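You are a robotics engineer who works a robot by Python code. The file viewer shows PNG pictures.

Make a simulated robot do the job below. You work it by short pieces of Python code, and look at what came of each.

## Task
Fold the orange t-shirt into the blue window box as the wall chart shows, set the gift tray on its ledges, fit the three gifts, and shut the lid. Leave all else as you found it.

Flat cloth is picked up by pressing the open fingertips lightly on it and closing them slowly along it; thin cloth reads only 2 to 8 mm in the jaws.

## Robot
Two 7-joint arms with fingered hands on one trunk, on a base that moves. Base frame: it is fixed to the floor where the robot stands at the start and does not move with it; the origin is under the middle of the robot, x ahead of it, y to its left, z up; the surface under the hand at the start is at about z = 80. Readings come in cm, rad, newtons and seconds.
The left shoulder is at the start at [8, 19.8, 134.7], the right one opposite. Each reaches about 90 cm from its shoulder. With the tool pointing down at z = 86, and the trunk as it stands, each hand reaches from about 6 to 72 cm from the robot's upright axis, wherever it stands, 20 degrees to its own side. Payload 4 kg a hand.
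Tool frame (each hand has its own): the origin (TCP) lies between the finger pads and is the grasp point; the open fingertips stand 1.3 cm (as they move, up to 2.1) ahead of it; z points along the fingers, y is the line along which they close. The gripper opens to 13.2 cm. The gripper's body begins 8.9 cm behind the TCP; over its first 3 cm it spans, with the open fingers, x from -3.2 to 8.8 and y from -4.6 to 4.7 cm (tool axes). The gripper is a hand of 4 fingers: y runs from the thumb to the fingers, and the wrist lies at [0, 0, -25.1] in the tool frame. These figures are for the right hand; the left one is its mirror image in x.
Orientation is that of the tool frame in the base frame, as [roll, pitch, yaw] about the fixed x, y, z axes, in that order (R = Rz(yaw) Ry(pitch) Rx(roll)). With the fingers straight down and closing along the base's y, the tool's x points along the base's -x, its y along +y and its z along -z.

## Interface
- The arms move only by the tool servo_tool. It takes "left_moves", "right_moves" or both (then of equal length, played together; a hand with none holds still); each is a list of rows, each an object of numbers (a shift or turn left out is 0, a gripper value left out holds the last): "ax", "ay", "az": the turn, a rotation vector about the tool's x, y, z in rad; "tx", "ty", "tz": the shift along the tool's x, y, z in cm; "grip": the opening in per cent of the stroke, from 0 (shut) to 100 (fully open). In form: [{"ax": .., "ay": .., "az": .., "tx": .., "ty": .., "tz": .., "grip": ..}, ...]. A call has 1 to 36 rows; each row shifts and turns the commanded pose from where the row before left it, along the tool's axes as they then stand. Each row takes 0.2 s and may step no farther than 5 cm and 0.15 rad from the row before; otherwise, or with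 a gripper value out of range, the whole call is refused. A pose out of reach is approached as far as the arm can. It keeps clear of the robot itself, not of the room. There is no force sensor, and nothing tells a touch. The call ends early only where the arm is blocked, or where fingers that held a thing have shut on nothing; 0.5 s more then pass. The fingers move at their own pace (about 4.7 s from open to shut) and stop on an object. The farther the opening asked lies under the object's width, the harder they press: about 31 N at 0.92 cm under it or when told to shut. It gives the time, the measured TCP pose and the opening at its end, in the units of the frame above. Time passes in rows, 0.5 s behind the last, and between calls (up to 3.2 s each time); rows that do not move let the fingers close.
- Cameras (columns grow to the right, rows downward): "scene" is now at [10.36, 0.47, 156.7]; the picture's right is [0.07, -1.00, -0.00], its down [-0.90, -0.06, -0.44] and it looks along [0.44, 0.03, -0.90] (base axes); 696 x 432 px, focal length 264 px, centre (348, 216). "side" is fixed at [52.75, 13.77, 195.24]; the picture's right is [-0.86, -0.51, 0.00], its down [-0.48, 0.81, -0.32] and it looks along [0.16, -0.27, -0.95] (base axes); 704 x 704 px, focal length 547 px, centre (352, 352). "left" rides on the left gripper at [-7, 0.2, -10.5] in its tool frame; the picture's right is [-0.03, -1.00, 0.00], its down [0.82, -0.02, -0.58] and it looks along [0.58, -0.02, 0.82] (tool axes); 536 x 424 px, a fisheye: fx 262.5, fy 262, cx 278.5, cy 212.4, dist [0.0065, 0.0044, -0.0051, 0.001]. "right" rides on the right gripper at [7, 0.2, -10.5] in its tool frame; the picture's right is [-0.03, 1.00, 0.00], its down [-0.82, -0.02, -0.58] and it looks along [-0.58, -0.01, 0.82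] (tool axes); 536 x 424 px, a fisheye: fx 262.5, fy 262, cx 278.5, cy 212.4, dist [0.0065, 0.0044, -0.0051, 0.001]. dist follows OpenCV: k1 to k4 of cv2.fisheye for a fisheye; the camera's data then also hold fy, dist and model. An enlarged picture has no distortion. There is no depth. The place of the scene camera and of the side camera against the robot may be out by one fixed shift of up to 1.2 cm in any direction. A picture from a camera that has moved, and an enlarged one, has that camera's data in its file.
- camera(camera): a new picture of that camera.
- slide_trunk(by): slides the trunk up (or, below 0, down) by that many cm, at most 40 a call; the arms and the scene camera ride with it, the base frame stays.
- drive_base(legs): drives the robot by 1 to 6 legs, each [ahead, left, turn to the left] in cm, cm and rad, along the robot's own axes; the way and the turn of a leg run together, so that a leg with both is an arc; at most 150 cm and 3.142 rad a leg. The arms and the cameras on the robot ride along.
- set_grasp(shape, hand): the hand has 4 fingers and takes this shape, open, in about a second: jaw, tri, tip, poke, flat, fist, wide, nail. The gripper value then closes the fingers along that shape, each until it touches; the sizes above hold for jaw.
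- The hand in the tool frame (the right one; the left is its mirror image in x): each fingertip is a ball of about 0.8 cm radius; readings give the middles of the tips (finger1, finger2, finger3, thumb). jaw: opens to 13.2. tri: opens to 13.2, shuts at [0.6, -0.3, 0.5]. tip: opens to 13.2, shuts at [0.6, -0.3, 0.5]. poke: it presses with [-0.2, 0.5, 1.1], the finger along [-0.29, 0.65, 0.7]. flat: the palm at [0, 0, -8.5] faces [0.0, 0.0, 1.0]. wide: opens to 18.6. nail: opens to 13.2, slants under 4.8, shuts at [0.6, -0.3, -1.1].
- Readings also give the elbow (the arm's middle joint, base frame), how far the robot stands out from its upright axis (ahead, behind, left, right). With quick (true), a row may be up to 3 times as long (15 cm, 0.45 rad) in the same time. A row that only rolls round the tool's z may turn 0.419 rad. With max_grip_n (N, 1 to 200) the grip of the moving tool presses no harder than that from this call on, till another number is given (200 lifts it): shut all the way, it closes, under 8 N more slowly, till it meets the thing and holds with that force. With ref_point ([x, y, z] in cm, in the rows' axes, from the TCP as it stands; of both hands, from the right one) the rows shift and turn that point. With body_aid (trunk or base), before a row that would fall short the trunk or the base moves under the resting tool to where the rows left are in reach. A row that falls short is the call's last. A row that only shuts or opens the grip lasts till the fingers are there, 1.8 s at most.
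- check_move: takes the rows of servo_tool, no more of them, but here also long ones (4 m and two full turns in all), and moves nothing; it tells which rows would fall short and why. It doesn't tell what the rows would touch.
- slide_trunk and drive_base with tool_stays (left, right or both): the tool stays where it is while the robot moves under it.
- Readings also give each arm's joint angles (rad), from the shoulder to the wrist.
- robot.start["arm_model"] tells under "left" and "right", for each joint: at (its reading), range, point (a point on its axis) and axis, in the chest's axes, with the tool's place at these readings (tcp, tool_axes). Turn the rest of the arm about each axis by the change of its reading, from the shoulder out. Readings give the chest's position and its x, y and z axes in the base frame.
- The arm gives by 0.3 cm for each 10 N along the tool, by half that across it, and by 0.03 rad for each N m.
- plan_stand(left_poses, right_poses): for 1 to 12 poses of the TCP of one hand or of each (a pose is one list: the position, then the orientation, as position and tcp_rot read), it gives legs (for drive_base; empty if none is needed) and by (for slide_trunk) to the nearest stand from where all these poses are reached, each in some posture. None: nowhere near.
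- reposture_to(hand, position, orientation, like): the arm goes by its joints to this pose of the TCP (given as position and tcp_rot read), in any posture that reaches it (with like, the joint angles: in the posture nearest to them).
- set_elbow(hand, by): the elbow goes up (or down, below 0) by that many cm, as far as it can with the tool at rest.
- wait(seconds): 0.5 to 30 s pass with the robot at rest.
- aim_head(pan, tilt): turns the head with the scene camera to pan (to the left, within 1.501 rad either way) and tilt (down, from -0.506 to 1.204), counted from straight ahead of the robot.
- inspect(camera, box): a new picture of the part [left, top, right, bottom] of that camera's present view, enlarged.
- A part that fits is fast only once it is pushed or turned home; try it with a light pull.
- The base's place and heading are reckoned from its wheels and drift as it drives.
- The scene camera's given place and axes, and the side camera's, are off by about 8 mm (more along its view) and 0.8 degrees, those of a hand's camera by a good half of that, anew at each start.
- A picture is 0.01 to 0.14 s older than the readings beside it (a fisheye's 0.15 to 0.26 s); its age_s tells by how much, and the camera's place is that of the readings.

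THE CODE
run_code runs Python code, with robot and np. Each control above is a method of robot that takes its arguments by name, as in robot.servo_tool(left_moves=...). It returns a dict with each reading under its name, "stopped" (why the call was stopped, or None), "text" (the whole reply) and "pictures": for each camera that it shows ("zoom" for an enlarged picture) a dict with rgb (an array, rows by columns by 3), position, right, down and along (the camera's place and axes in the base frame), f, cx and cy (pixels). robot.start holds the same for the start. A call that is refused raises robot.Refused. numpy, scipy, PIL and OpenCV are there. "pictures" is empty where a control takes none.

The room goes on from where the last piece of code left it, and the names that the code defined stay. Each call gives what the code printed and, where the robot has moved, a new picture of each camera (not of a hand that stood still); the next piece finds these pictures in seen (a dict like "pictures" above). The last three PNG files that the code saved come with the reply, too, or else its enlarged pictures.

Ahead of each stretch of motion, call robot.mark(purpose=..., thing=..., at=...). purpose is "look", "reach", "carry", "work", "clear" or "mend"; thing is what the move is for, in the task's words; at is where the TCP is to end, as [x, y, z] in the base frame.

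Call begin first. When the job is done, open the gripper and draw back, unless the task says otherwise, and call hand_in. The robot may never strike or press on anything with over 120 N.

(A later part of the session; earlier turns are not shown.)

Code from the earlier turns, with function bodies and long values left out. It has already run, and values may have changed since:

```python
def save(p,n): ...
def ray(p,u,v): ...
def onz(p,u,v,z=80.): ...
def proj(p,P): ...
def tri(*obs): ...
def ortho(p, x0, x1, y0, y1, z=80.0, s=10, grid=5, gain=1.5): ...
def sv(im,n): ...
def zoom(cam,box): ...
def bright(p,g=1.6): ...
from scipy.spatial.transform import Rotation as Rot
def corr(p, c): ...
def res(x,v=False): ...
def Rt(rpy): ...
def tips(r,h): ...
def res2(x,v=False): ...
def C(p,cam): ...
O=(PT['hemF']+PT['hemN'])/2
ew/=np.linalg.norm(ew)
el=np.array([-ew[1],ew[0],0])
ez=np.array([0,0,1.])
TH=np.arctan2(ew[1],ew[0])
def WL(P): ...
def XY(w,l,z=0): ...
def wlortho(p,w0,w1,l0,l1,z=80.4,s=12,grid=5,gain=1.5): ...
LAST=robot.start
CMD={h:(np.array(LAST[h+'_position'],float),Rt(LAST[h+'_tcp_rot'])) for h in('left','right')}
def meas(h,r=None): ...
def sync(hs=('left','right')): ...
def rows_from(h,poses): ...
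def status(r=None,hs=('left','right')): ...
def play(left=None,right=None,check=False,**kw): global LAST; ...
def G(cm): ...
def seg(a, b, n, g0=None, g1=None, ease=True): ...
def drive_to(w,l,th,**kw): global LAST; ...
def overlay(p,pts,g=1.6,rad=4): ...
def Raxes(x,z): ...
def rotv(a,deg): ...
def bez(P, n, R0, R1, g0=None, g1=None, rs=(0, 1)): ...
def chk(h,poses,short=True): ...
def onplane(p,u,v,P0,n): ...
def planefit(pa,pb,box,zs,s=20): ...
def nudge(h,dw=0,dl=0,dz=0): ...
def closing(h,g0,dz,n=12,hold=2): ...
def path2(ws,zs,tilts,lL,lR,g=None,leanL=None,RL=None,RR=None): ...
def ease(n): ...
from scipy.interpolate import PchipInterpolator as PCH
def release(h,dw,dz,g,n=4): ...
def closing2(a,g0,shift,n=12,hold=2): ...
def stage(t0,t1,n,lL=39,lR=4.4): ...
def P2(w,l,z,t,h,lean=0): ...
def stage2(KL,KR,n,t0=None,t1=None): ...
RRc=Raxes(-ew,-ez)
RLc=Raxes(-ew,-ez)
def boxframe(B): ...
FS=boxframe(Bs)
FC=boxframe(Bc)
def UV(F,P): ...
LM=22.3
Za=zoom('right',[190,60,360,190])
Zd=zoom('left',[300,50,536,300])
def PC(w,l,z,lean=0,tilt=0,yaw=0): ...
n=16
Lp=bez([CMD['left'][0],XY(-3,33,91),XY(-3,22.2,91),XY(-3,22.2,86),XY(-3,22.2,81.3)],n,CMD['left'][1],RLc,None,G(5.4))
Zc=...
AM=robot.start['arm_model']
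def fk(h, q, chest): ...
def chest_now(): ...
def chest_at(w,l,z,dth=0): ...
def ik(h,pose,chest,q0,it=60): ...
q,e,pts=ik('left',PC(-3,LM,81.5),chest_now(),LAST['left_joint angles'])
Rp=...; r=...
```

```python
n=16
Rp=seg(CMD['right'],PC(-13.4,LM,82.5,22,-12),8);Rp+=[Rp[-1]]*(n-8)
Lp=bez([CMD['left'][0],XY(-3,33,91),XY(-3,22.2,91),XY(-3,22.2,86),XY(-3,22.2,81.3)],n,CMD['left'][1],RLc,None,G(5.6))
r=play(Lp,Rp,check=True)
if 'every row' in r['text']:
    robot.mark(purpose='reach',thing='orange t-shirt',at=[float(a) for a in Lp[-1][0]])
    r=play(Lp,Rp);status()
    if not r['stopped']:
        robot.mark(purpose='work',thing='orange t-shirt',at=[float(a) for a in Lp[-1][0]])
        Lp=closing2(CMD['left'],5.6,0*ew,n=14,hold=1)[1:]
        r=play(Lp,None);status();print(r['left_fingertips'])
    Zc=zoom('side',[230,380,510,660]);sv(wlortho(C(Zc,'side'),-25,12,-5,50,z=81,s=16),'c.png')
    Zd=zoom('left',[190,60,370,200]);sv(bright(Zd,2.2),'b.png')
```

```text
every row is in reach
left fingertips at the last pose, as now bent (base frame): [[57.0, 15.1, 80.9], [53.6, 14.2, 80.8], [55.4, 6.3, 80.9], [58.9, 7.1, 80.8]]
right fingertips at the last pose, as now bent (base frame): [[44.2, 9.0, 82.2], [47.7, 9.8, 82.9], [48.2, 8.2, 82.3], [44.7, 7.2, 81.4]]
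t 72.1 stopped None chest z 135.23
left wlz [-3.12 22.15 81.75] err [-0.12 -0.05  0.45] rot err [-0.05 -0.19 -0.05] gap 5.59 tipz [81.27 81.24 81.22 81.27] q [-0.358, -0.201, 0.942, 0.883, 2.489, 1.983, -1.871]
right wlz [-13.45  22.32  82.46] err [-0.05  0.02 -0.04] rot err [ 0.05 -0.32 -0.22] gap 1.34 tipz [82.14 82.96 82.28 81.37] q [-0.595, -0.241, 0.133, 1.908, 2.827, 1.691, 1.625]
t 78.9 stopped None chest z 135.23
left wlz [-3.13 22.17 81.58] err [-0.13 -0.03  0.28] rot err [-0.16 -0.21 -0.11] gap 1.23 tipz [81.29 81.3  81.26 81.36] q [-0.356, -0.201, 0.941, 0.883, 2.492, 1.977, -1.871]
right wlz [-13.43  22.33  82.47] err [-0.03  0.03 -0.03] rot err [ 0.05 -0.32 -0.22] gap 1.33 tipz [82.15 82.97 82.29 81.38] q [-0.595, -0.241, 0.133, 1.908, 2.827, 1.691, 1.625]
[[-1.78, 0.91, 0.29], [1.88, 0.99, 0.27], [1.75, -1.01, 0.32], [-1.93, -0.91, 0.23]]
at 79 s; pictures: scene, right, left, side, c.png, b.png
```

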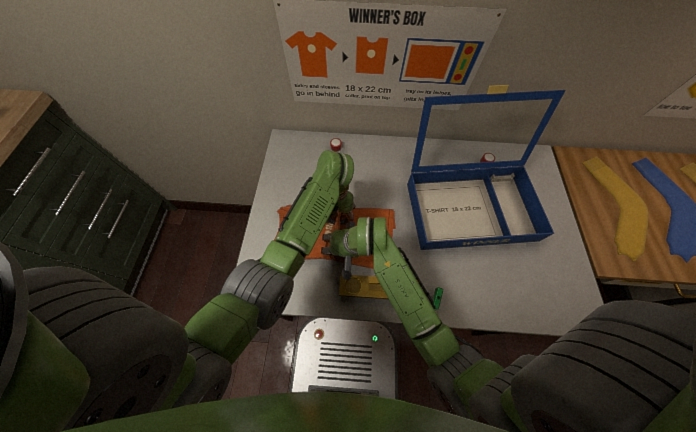

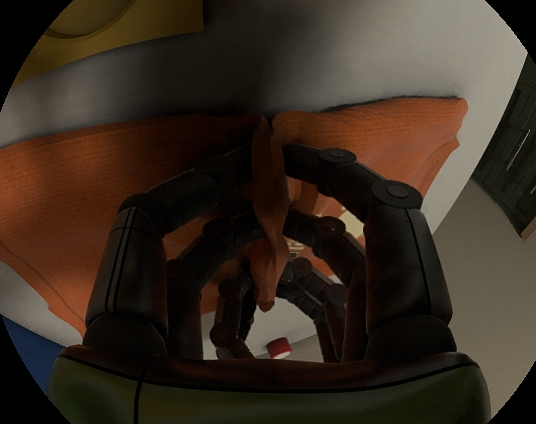

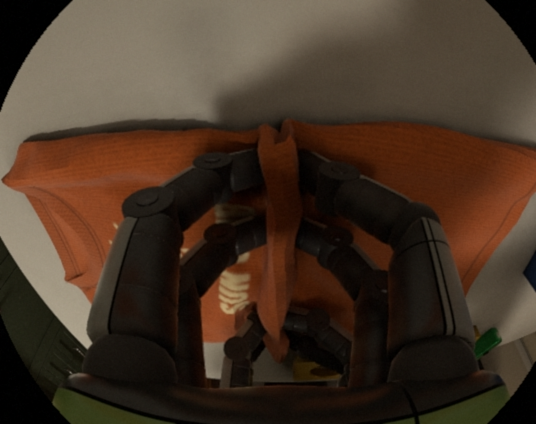

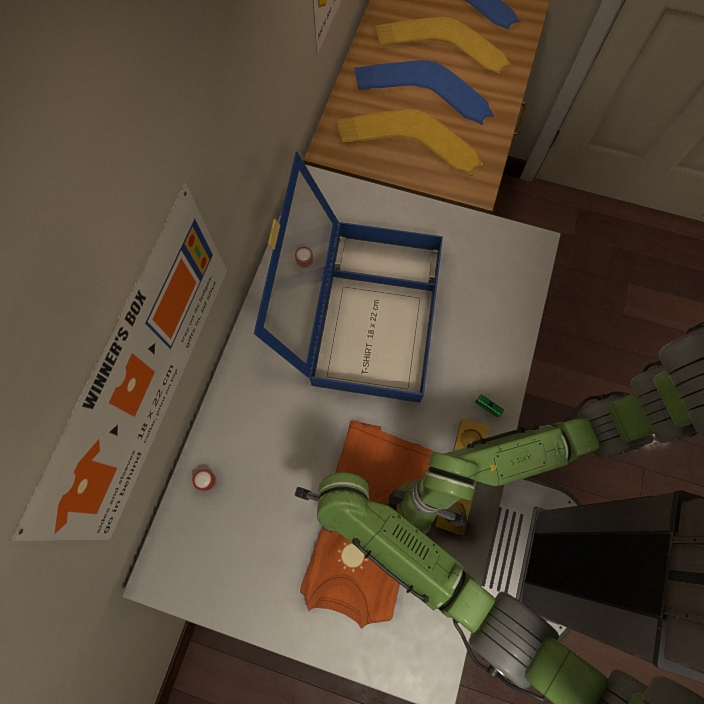

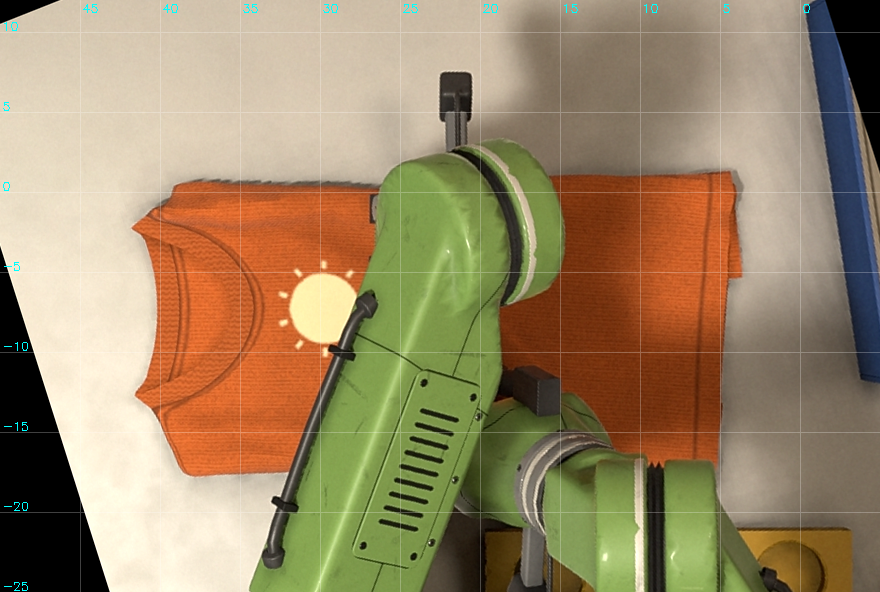

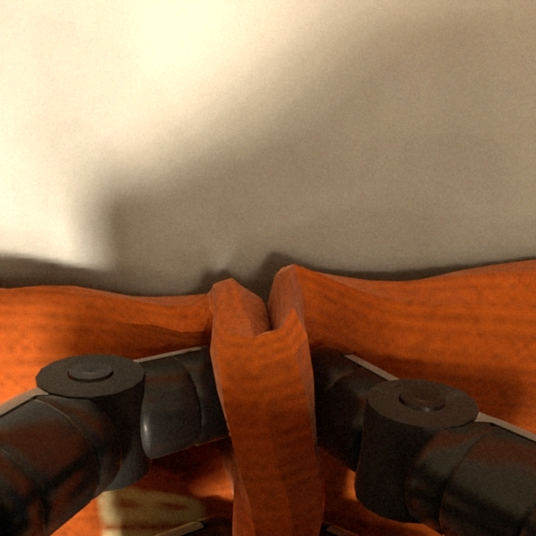

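```python
def pair(w,l,z,yaw,lnL,lnR,tlR,tlL=0,half=5.2):
    e=rotv(ez,yaw)@ew;c=XY(w,l,z)
    RLx=rotv(ez,yaw)@rotv(el,tlL)@rotv(ew,lnL)@RRc;RRx=rotv(ez,yaw)@rotv(el,tlR)@rotv(ew,lnR)@RRc
    return (c+half*e,RLx,None),(c-half*e,RRx,None)
def pairpath(K,n,t0=None,t1=None):
    K=np.array(K,float);t=np.arange(len(K));t0=0 if t0 is None else t0;t1=len(K)-1 if t1 is None else t1
    P=[pair(*a) for a in PCH(t,K)(t0+(t1-t0)*np.arange(1,n+1)/n)]
    return [a for a,b in P],[b for a,b in P]
K=[[-8.2,22.25,82.4,0,0,22,-12],[-8.2,22.25,86,0,0,22,-11],[-8,22,92,0,0,22,-10],[-7,21,98,3,0,22,-10],[-5,18,102,7,0,22,-10]]
Lp,Rp=pairpath(K,18);r=play(Lp,Rp,check=True)
if 'every row' in r['text']:
    robot.mark(purpose='work',thing='orange t-shirt',at=[float(a) for a in Rp[-1][0]])
    r=play(Lp,Rp);status()
    Za=zoom('right',[180,40,360,200]);sv(bright(Za,2.2),'a.png')
    Zd=zoom('left',[190,40,370,200]);sv(bright(Zd,2.),'b.png')
    Zb=zoom('scene',[270,150,420,280]);sv(bright(Zb),'c.png')
```

```text
every row is in reach
left fingertips at the last pose, as now bent (base frame): [[61.4, 9.4, 101.8], [58.0, 8.2, 101.8], [58.7, 6.4, 101.8], [62.1, 7.7, 101.8]]
right fingertips at the last pose, as now bent (base frame): [[48.3, 4.7, 101.8], [51.7, 6.0, 102.4], [52.4, 4.4, 101.7], [49.0, 3.0, 101.0]]
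t 83.6 stopped None chest z 135.23
left wlz [ -0.05  18.7  101.99] err [-0.21  0.06 -0.01] rot err [ 0.19  0.07 -0.23] gap 1.23 tipz [101.7  101.72 101.67 101.71] q [-0.408, -0.07, 1.422, 0.627, 2.059, 2.616, -2.128]
right wlz [-10.24  17.43 101.99] err [-0.08  0.07 -0.01] rot err [-0.3  -0.08 -0.11] gap 1.33 tipz [101.74 102.42 101.74 100.97] q [-0.356, -0.321, 0.831, 1.833, 2.257, 2.815, 0.744]
at 84 s; pictures: scene, right, left, side, a.png, b.png, c.png
```

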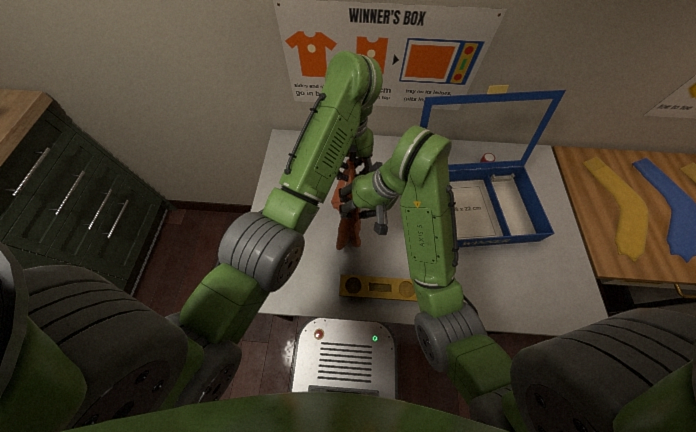

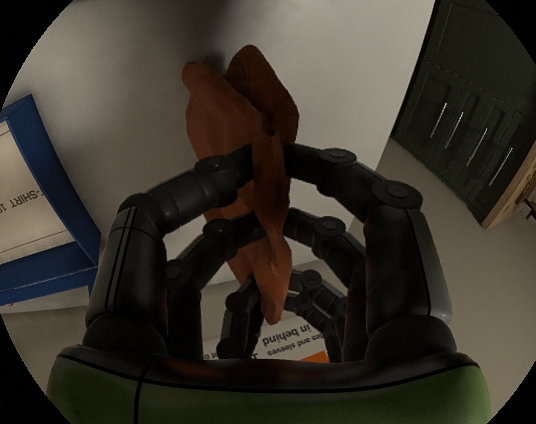

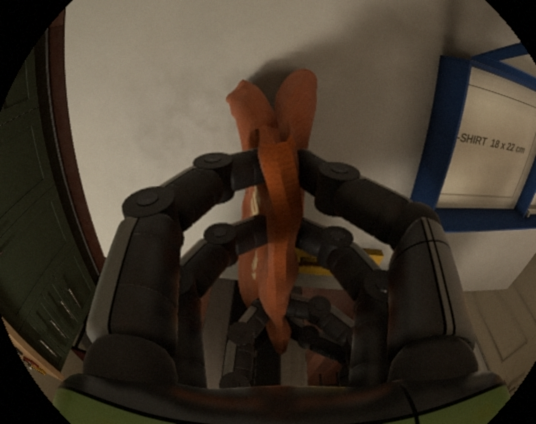

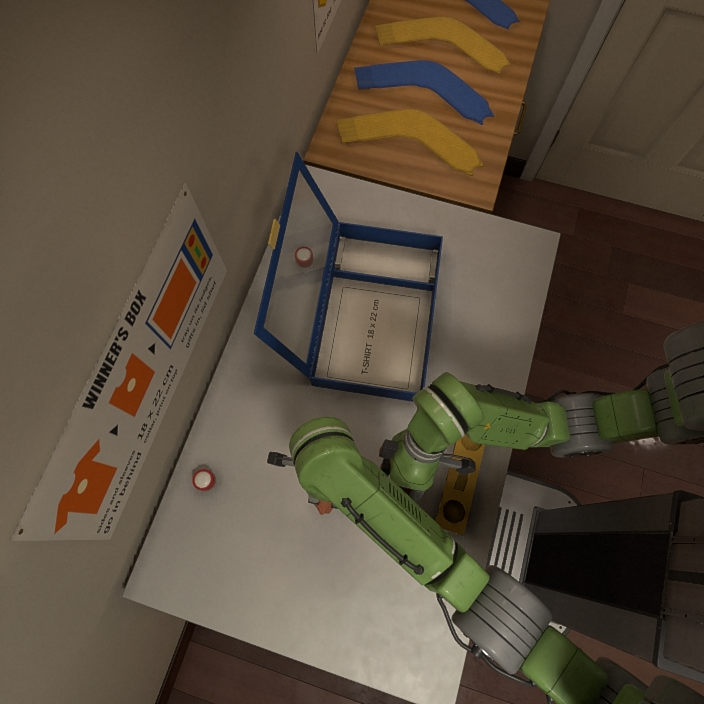

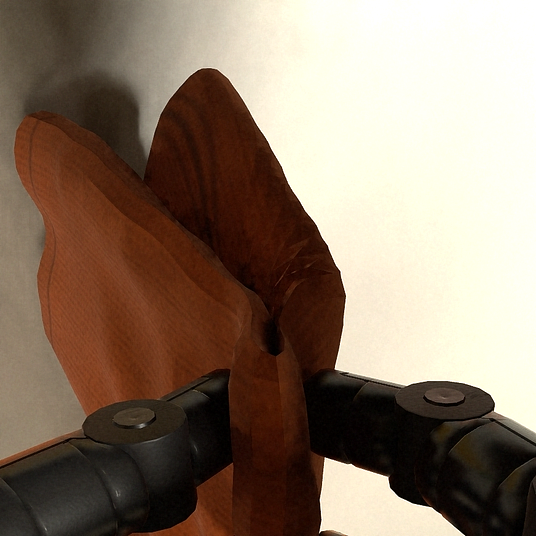

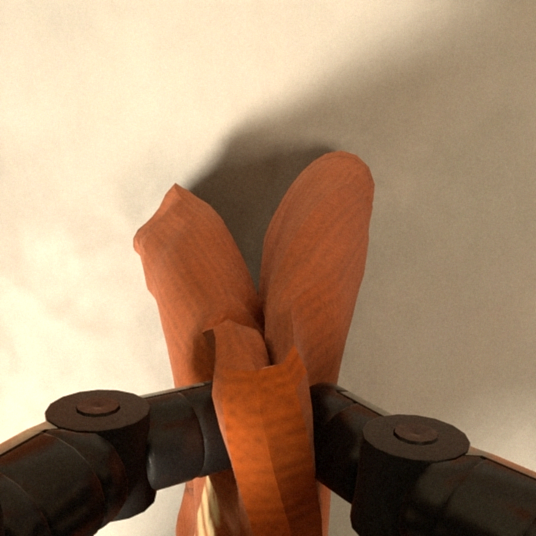

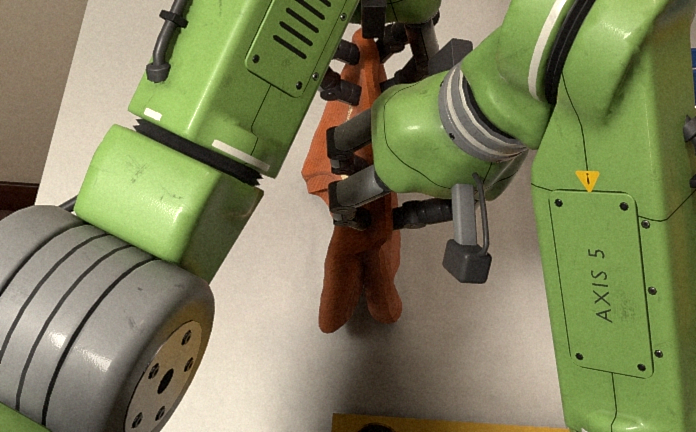

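```python
qa=C(Za,'right');qb=C(Zb,'scene')
for nm,a,b in(('hem near',(33,114),(390,322)),('shoulder near',(207,69),(331,332))):
    X,e=tri((qa,*a),(qb,*b));print(nm,WL(X),e)
def BX(u,v,z,F=None):
    F=FC if F is None else F;return F[0]+u*F[1]+v*F[2]+z*ez
YB=np.degrees(np.arctan2(FC[2]@el,FC[2]@ew))-.2
for base in((-45.7,-11.3),):
    ch=chest_at(*base,135.2);qL=LAST['left_joint angles'];qR=LAST['right_joint angles']
    for u,z,lnL,lnR in((13.5,95.5,0,22),(17,91,3,25),(21.3,85,8,28),(22,88,8,28)):
        c=WL(BX(u,0,z));a,b=pair(c[0],c[1],z,YB,lnL,lnR,-10)
        qL,e1,p1=ik('left',a,ch,qL);qR,e2,p2=ik('right',b,ch,qR)
        d=min(np.linalg.norm(p1[3]+(p1[5]-p1[3])*s-(p2[3]+(p2[5]-p2[3])*t)) for s in np.linspace(0,1,11) for t in np.linspace(0,1,11))
        print(u,z,qL,round(e1,2),qR,round(e2,2),'sep',round(d,1))
```

```text
hem near [-12.4   15.15  80.46] [np.float64(0.280013223898531), np.float64(0.2800132238985333)]
shoulder near [-15.14  20.4   84.88] [np.float64(0.07819319385741336), np.float64(0.07819319385740885)]
13.5 95.5 [-0.47  0.18  0.97  0.7   2.25  2.37 -1.83] 0.0 [-0.16 -0.24  0.57  1.84  2.52  2.57  0.7 ] 0.0 sep 16.1
17 91 [-0.55  0.36  0.72  0.65  2.32  2.2  -1.65] 0.0 [-0.01 -0.1   0.22  1.94  2.67  2.46  0.64] 0.0 sep 16.6
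21.3 85 [-0.63  0.76  0.26  0.43  2.45  1.87 -1.37] 0.0 [ 0.15 -0.    0.01  1.85  2.85  2.28  0.54] 0.0 sep 16.4
22 88 [-0.64  0.73  0.35  0.44  2.39  1.98 -1.43] 0.0 [ 0.17 -0.03  0.12  1.86  2.75  2.44  0.47] 0.0 sep 16.4
at 84 s; pictures: none, as the robot has not moved
```

```python
c=WL(BX(-14.5,-.3,0));print(c,YB)
K=[[-5,18,102,7,0,22,-10],[-3.6,16.6,99.3,8,0,22,-10],[-2.9,14.5,97.2,YB,0,22,-10],[c[0],c[1],96,YB,0,22,-10]]
Lp,Rp=pairpath(K,9);r=play(Lp,Rp,check=True)
if 'every row' in r['text']:
    robot.mark(purpose='carry',thing='orange t-shirt',at=[float(a) for a in BX(21.3,-5.2,85)])
    r=play(Lp,Rp);status()
    Za=zoom('right',[180,40,360,200]);sv(bright(Za,2.2),'a.png')
    Zd=zoom('left',[190,40,370,200]);sv(bright(Zd,2.),'b.png')
    Zb=zoom('scene',[290,150,440,280]);sv(bright(Zb),'c.png')
```

```text
[-2.7  12.39  0.  ] 8.798141004901492
every row is in reach
left fingertips at the last pose, as now bent (base frame): [[64.9, 4.6, 95.8], [61.5, 3.4, 95.8], [62.2, 1.5, 95.8], [65.5, 3.0, 95.8]]
right fingertips at the last pose, as now bent (base frame): [[51.9, -0.4, 95.8], [55.2, 0.9, 96.4], [56.0, -0.7, 95.7], [52.7, -2.1, 95.0]]
t 87.5 stopped None chest z 135.31
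left wlz [ 2.29 13.19 96.02] err [-0.15 -0.    0.02] rot err [-0.15 -0.18  0.09] gap 1.23 tipz [95.73 95.74 95.7  95.75] q [-0.489, 0.161, 1.018, 0.696, 2.246, 2.381, -1.827]
right wlz [-7.96 11.65 95.98] err [-0.12  0.05 -0.02] rot err [ 0.16 -0.15 -0.01] gap 1.33 tipz [95.73 96.42 95.73 94.95] q [-0.148, -0.323, 0.689, 1.794, 2.538, 2.546, 0.712]
at 88 s; pictures: scene, right, left, side, a.png, b.png, c.png
```

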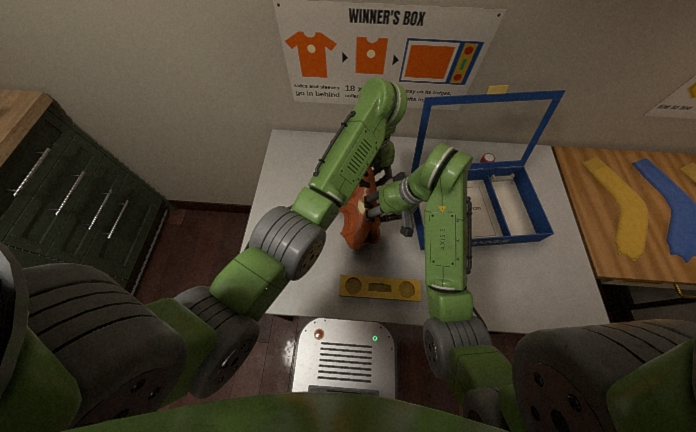

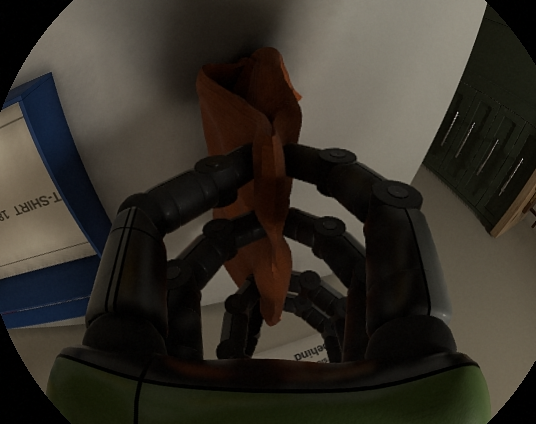

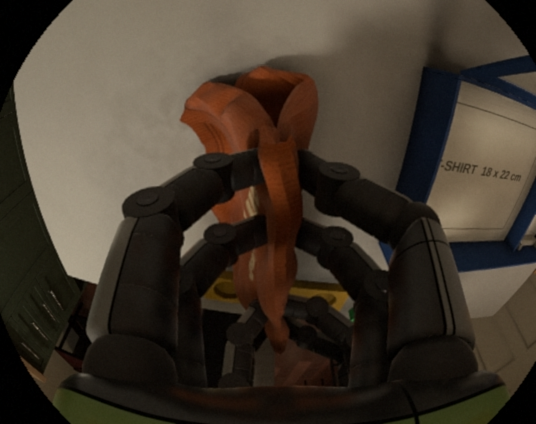

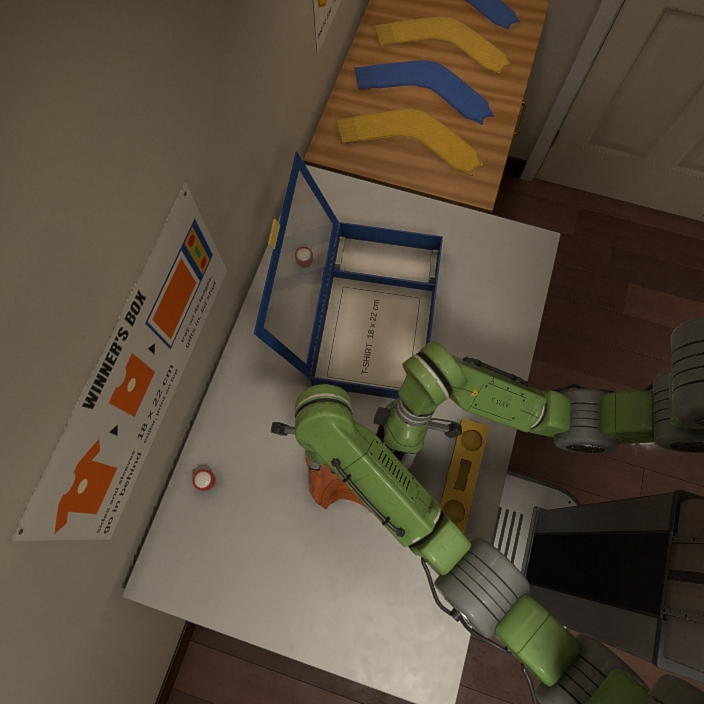

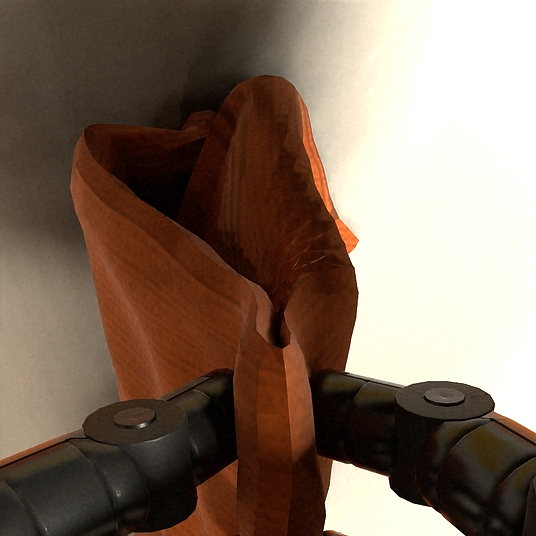

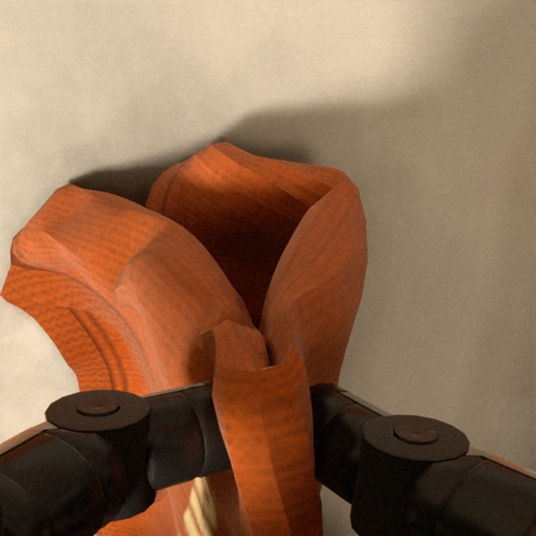

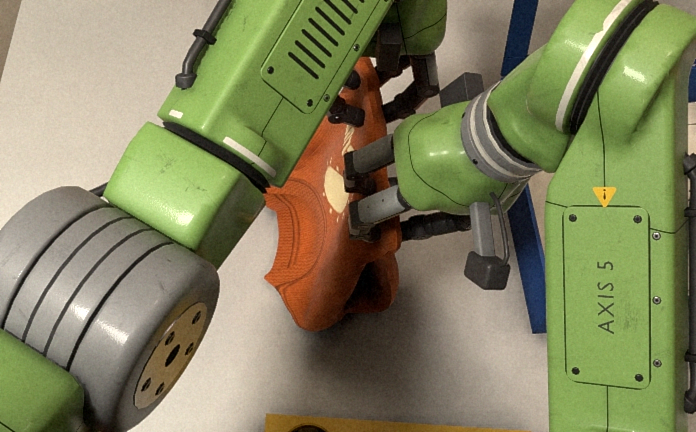

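```python
qd=C(Zd,'left');qa=C(Za,'right');qb=C(Zb,'scene')
for z in(80.6,82,83.5):
    print(z,'left: knee',WL(onz(qd,345,175,z)),'hem corner',WL(onz(qd,220,143,z)),'hem',WL(onz(qd,155,190,z)),'shoulder',WL(onz(qd,70,185,z)),'tip',WL(onz(qd,1,293,z)))
    print(z,'right: knee',WL(onz(qa,85,127,z)),'hem corner',WL(onz(qa,205,113,z)),'shoulder',WL(onz(qa,265,76,z)),'tip',WL(onz(qa,358,242,z)))
for nm,a,b in(('tip near',(358,242),(266,282)),('knee',(85,127),(393,305)),('shoulder',(265,76),(315,331))):
    X,e=tri((qa,*a),(qb,*b));print(nm,WL(X),e)
Ze=zoom('left',[230,110,330,260]);sv(bright(Ze,2.),'a.png')
Zf=zoom('scene',[335,205,395,260]);sv(bright(Zf,2.),'b.png')
```

```text
80.6 left: knee [ 7.08 11.18 80.6 ] hem corner [ 7.24 15.64 80.6 ] hem [ 5.41 17.72 80.6 ] shoulder [ 5.03 20.69 80.6 ] tip [ 0.82 23.29 80.6 ]
80.6 right: knee [-11.13  10.19  80.6 ] hem corner [-11.99  14.04  80.6 ] shoulder [-13.27  15.97  80.6 ] tip [-8.32 20.93 80.6 ]
82 left: knee [ 7.18 11.36 82.  ] hem corner [ 7.33 15.58 82.  ] hem [ 5.6  17.54 82.  ] shoulder [ 5.24 20.36 82.  ] tip [ 1.26 22.81 82.  ]
82 right: knee [-11.4    9.98  82.  ] hem corner [-12.21  13.61  82.  ] shoulder [-13.42  15.43  82.  ] tip [-8.75 20.11 82.  ]
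83.5 left: knee [ 7.28 11.56 83.5 ] hem corner [ 7.42 15.52 83.5 ] hem [ 5.81 17.36 83.5 ] shoulder [ 5.47 20.   83.5 ] tip [ 1.73 22.3  83.5 ]
83.5 right: knee [-11.68   9.76  83.5 ] hem corner [-12.44  13.15  83.5 ] shoulder [-13.57  14.85  83.5 ] tip [-9.21 19.22 83.5 ]
tip near [-8.45 20.99 80.39] [np.float64(0.1936695372887789), np.float64(0.193669537288783)]
knee [-12.     9.51  85.44] [np.float64(0.0653491005725653), np.float64(0.06534910057256982)]
shoulder [-13.2   16.05  80.5 ] [np.float64(0.06962574939111456), np.float64(0.06962574939110888)]
at 88 s; pictures: a.png, b.png
```

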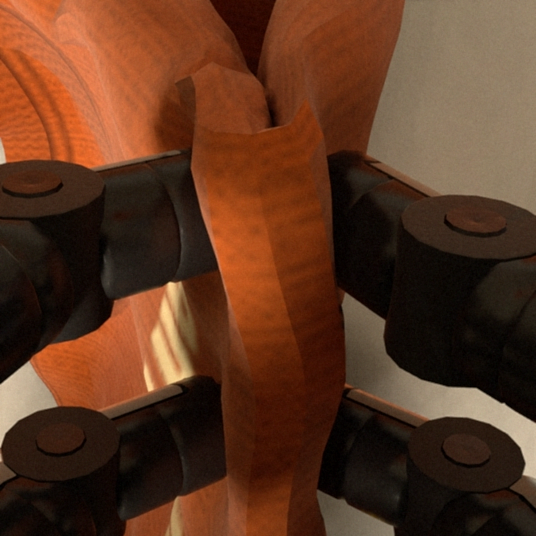

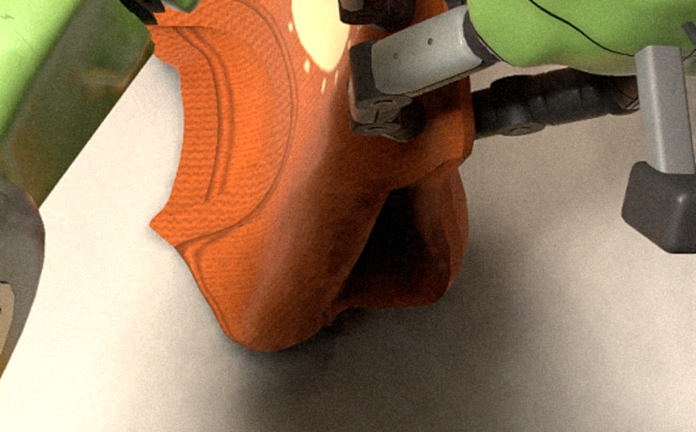

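```python
b0=WL([*LAST['robot x, y, heading'][:2],0]);d=WL(O+28*FC[1])
r=drive_to(b0[0]+d[0],b0[1]+d[1],LAST['robot x, y, heading'][2]);status();print(WL([*r['robot x, y, heading'][:2],0]),r['robot x, y, heading'])
print(UV(FC,meas('left')[0]),UV(FC,meas('right')[0]))
Za=zoom('right',[180,20,420,240]);sv(bright(Za,2.2),'a.png')
Zd=zoom('left',[130,20,370,240]);sv(bright(Zd,2.),'b.png')
Zb=zoom('scene',[280,150,460,300]);sv(bright(Zb),'c.png')
```

```text
t 89.9 stopped None chest z 135.31
left wlz [  6.48 -13.54  96.05] err [0. 0. 0.] rot err [0. 0. 0.] gap 1.23 tipz [95.76 95.77 95.73 95.78] q [-0.489, 0.161, 1.018, 0.693, 2.243, 2.382, -1.831]
right wlz [ -3.68 -15.08  96.1 ] err [0. 0. 0.] rot err [0. 0. 0.] gap 1.33 tipz [95.84 96.54 95.85 95.07] q [-0.148, -0.319, 0.691, 1.792, 2.536, 2.548, 0.71]
[-45.58 -10.19   0.  ] [22.21, -30.47, 0.231]
[12.55  4.71 96.05] [12.49 -5.57 96.1 ]
at 90 s; pictures: scene, right, left, side, a.png, b.png, c.png
```

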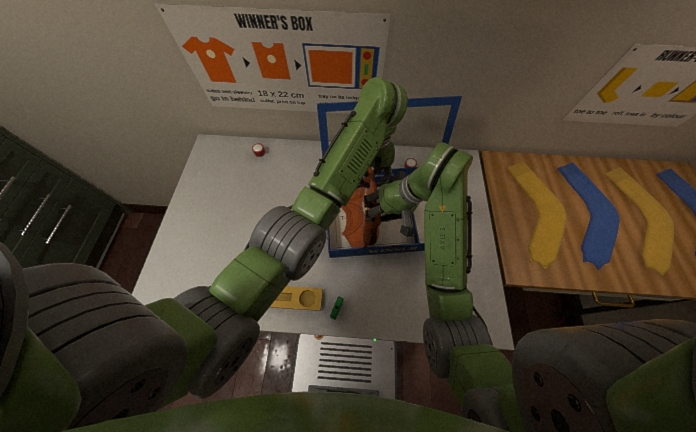

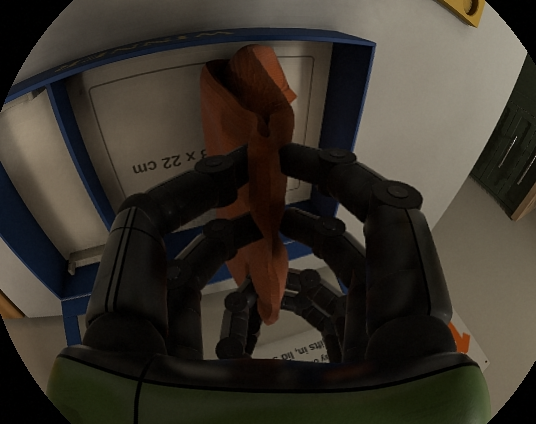

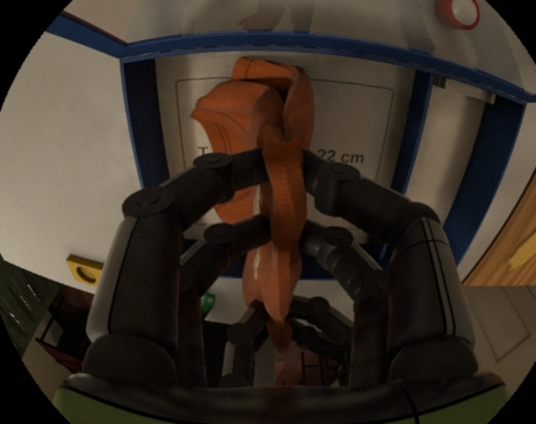

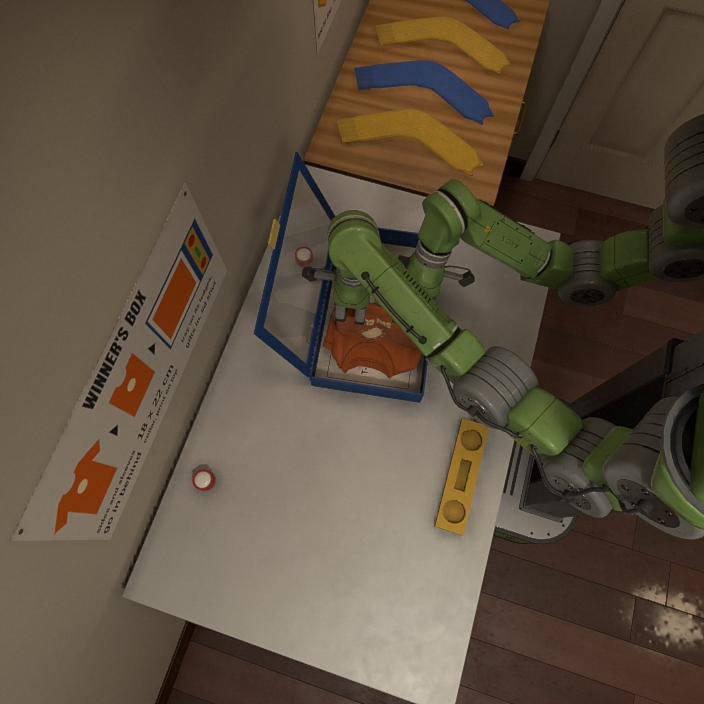

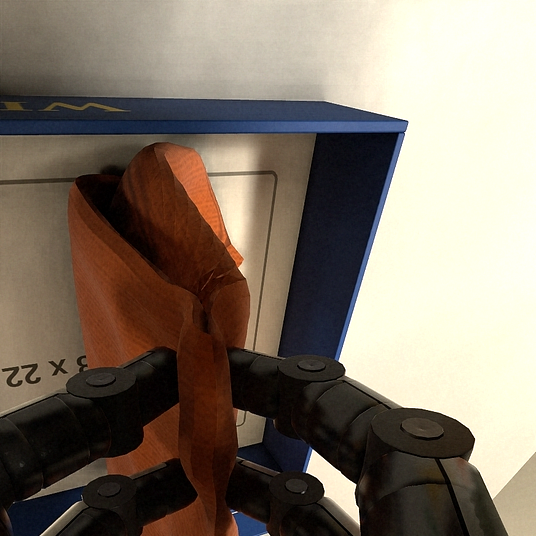

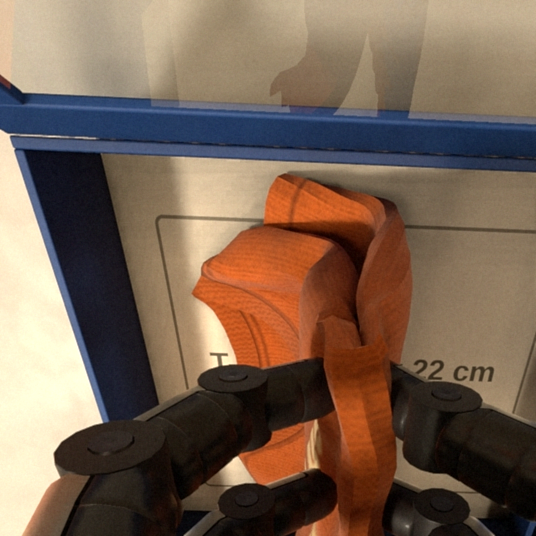

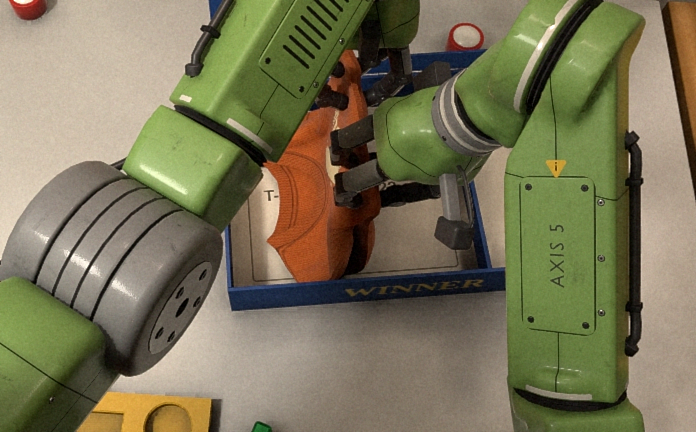

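```python
S8=seen
def fortho(F,p,u0,u1,v0,v1,z=80.4,s=20,grid=2,gain=1.7):
    # top view in the box frame: right=+u, up=+v ; labels: rows v, columns -u
    q=dict(p);M=np.stack([F[2],-F[1],ez]);q['position']=M@(np.array(p['position'])-F[0])
    for k in('right','down','along'): q[k]=M@np.array(p[k])
    return ortho(q,v0,v1,-u1,-u0,z,s,grid,gain)
ql=C(S8['left'],'left');qr=C(S8['right'],'right')
print('L outline',UV(FC,onz(ql,176,81,80.35)),UV(FC,onz(ql,392,89,80.35)),'R outline',UV(FC,onz(qr,314,57,80.35)),UV(FC,onz(qr,89,88,80.35)))
sv(fortho(FC,ql,-2,30,-14,14),'a.png');sv(fortho(FC,qr,-2,30,-14,14,gain=2),'b.png')
Zs=zoom('side',[295,250,455,410]);sv(fortho(FS,C(Zs,'side'),-2,30,-14,14),'c.png')
```

```text
L outline [ 2.66  8.97 80.35] [24.27  8.73 80.35] R outline [ 2.63 -8.83 80.35] [24.47 -9.01 80.35]
at 91 s; pictures: a.png, b.png, c.png
```

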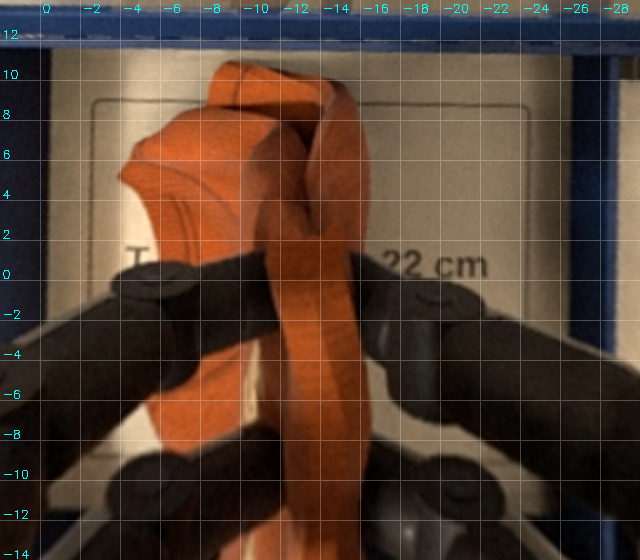

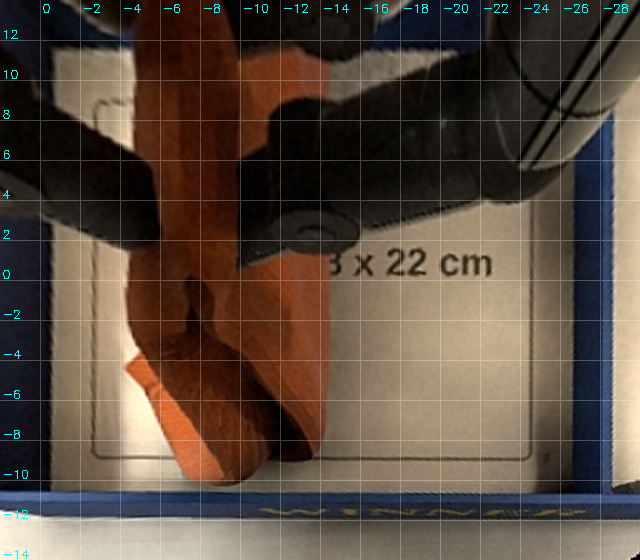

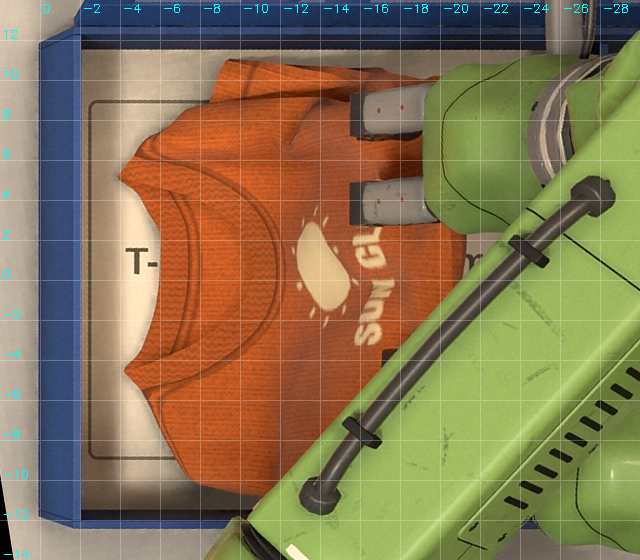

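```python
def bpath(K,n,**kw):
    K2=[]
    for k in K:
        c=WL(BX(k[0],k[1],0));K2.append([c[0],c[1],k[2],YB,*k[3:]])
    return pairpath(K2,n,**kw)
K=[[12.5,-.4,96.05,0,22,-10],[10.5,-.4,99,0,21,-11],[6,-.3,101,0,20,-12],[1.8,-.3,101,0,20,-12]]
Lp,Rp=bpath(K,12)
K2=[[1.8,-.3,101,0,20,-12],[5,-.3,97.5,2,20,-12],[10,-.3,93.5,6,21,-13],[15.5,-.3,89,11,22,-14],[21,-.3,85,15,22,-14]]
Lq,Rq=bpath(K2,20)
r=play(Lp+Lq,Rp+Rq,check=True)
r=play(Lp,Rp,check=True)
if 'every row' in r['text']:
    robot.mark(purpose='mend',thing='orange t-shirt',at=[float(a) for a in Rp[-1][0]])
    r=play(Lp,Rp);status()
    Za=zoom('right',[150,10,390,230]);sv(bright(Za,2.2),'a.png')
    Zd=zoom('left',[170,20,390,220]);sv(bright(Zd,2.),'b.png')
    Zb=zoom('scene',[280,160,440,290]);sv(bright(Zb),'c.png')
```

```text
left hand would fall short: row 32 (row 32: the arm is stretched; short by 0.9 cm and 0.017 rad; the last pose is in reach with the trunk moved by -20.0 cm; with body_aid the robot looks for a place from which the rows are in reach)
left fingertips at the last pose, as now bent (base frame): [[78.4, -28.5, 84.9], [75.0, -29.7, 84.9], [75.7, -31.5, 84.4], [79.0, -30.1, 84.4]]
right fingertips at the last pose, as now bent (base frame): [[65.5, -33.5, 84.6], [68.7, -32.2, 85.5], [69.5, -33.8, 84.8], [66.2, -35.2, 83.8]]
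every row is in reach
left fingertips at the last pose, as now bent (base frame): [[71.3, -10.7, 100.7], [67.9, -12.0, 100.7], [68.6, -13.8, 100.7], [71.9, -12.4, 100.7]]
right fingertips at the last pose, as now bent (base frame): [[58.3, -15.8, 100.7], [61.5, -14.5, 101.4], [62.3, -16.1, 100.8], [59.0, -17.5, 100.0]]
t 93.8 stopped None chest z 135.0
left wlz [  5.04  -3.17 100.97] err [ 0.05 -0.26 -0.03] rot err [-0.04 -0.14 -0.14] gap 1.23 tipz [100.68 100.69 100.65 100.7 ] q [-0.291, -0.131, 1.426, 0.689, 2.063, 2.618, -2.208]
right wlz [ -5.2   -4.68 100.98] err [ 0.09 -0.18 -0.02] rot err [ 0.41  0.25 -0.15] gap 1.33 tipz [100.65 101.44 100.81  99.92] q [-0.504, -0.199, 0.717, 1.81, 2.33, 2.641, 0.955]
at 94 s; pictures: scene, right, left, side, a.png, b.png, c.png
```

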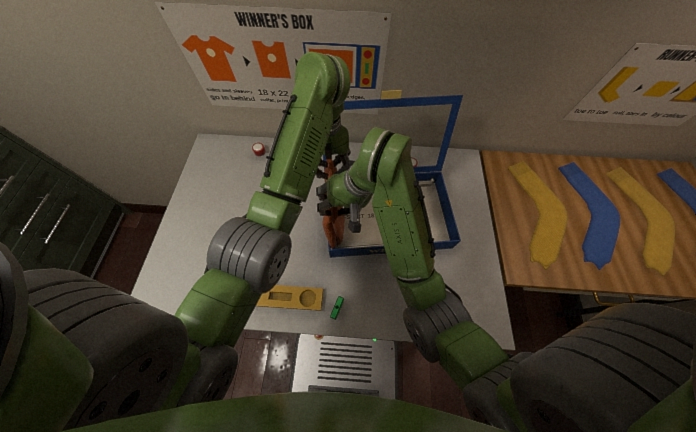

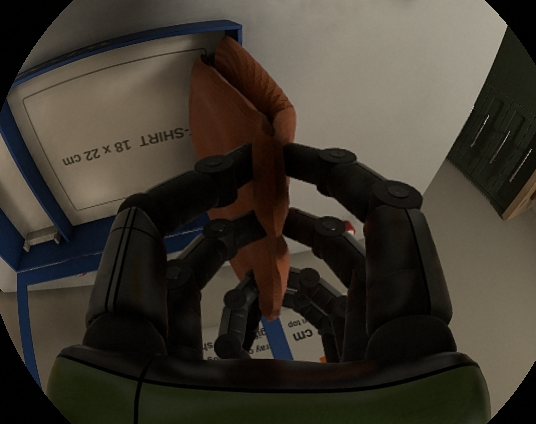

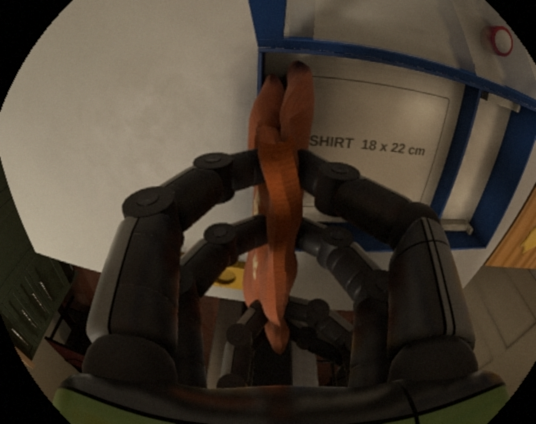

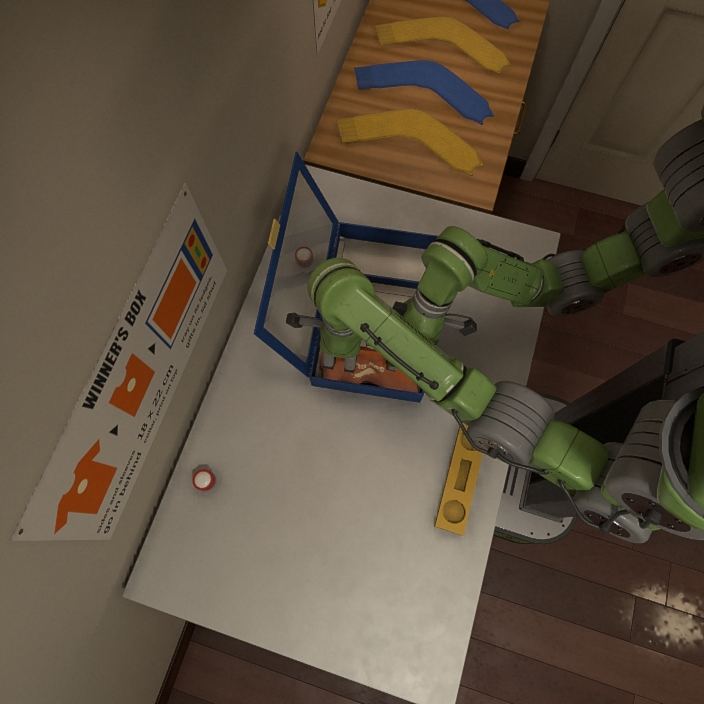

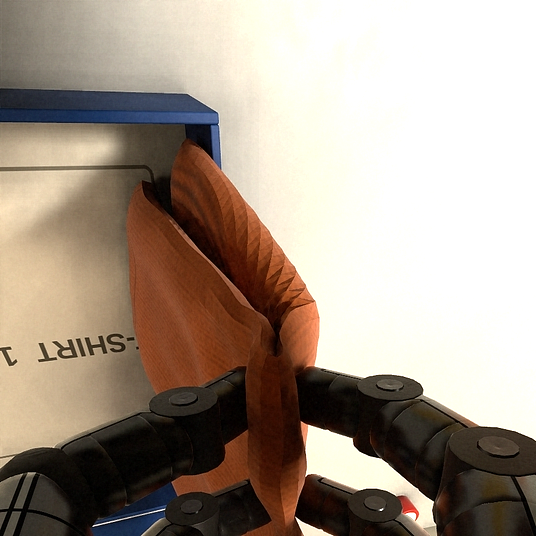

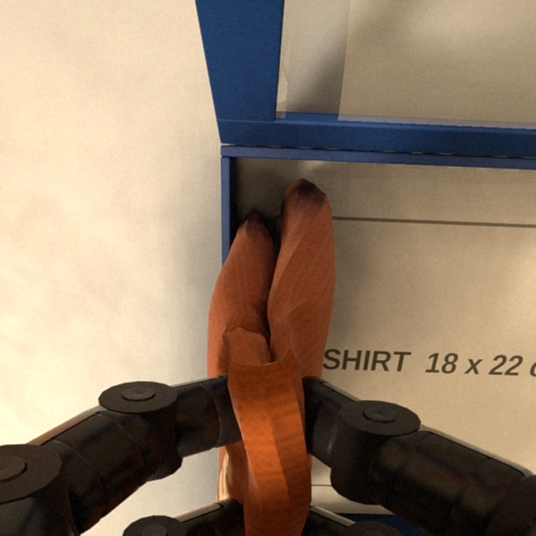

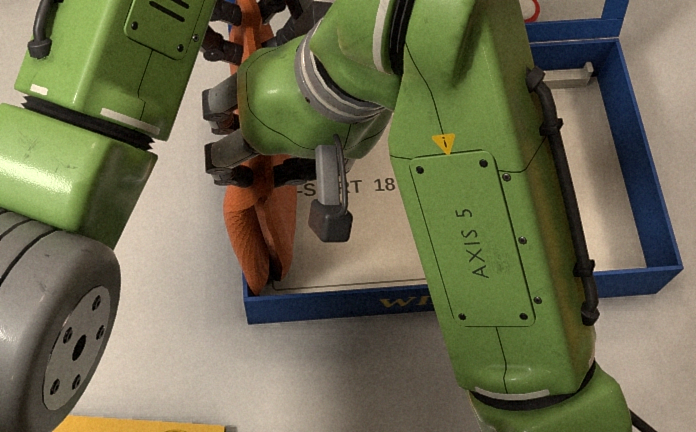

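```python
S9=seen
qd=C(Zd,'left');qa=C(Za,'right');qb=C(Zb,'scene')
for nm,a,b in(('near shoulder',(190,139),(257,295)),('near hem',(144,181),(279,281))):
    X,e=tri((qa,*a),(qb,*b));print(nm,UV(FC,X),e)
for z in(82,83,84,85):
    print(z,'far hem',UV(FC,onz(qd,303,179,z)),'far shoulder',UV(FC,onz(qd,252,211,z)),'near sh',UV(FC,onz(qa,190,139,z)),'near hem',UV(FC,onz(qa,144,181,z)))
Zs=zoom('side',[305,330,435,410]);sv(bright(Zs,2),'a.png')
Zt=zoom('right',[180,25,260,100]);sv(bright(Zt,2.6),'b.png')
Zu=zoom('left',[245,45,325,125]);sv(bright(Zu,2.4),'c.png')
```

```text
near shoulder [  0.95 -10.64  84.47] [np.float64(0.0037583378514275626), np.float64(0.0037583378514239284)]
near hem [ 2.99 -8.32 80.96] [np.float64(0.07607165073737798), np.float64(0.07607165073737297)]
82 far hem [ 3.92 10.69 82.  ] far shoulder [ 1.35  9.24 82.  ] near sh [  0.51 -10.29  82.  ] near hem [ 3.15 -8.57 82.  ]
83 far hem [ 3.85 10.72 83.  ] far shoulder [ 1.37  9.32 83.  ] near sh [  0.69 -10.43  83.  ] near hem [ 3.23 -8.77 83.  ]
84 far hem [ 3.78 10.76 84.  ] far shoulder [ 1.39  9.4  84.  ] near sh [  0.87 -10.57  84.  ] near hem [ 3.31 -8.98 84.  ]
85 far hem [ 3.72 10.79 85.  ] far shoulder [ 1.41  9.49 85.  ] near sh [  1.04 -10.72  85.  ] near hem [ 3.39 -9.19 85.  ]
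at 94 s; pictures: a.png, b.png, c.png
```

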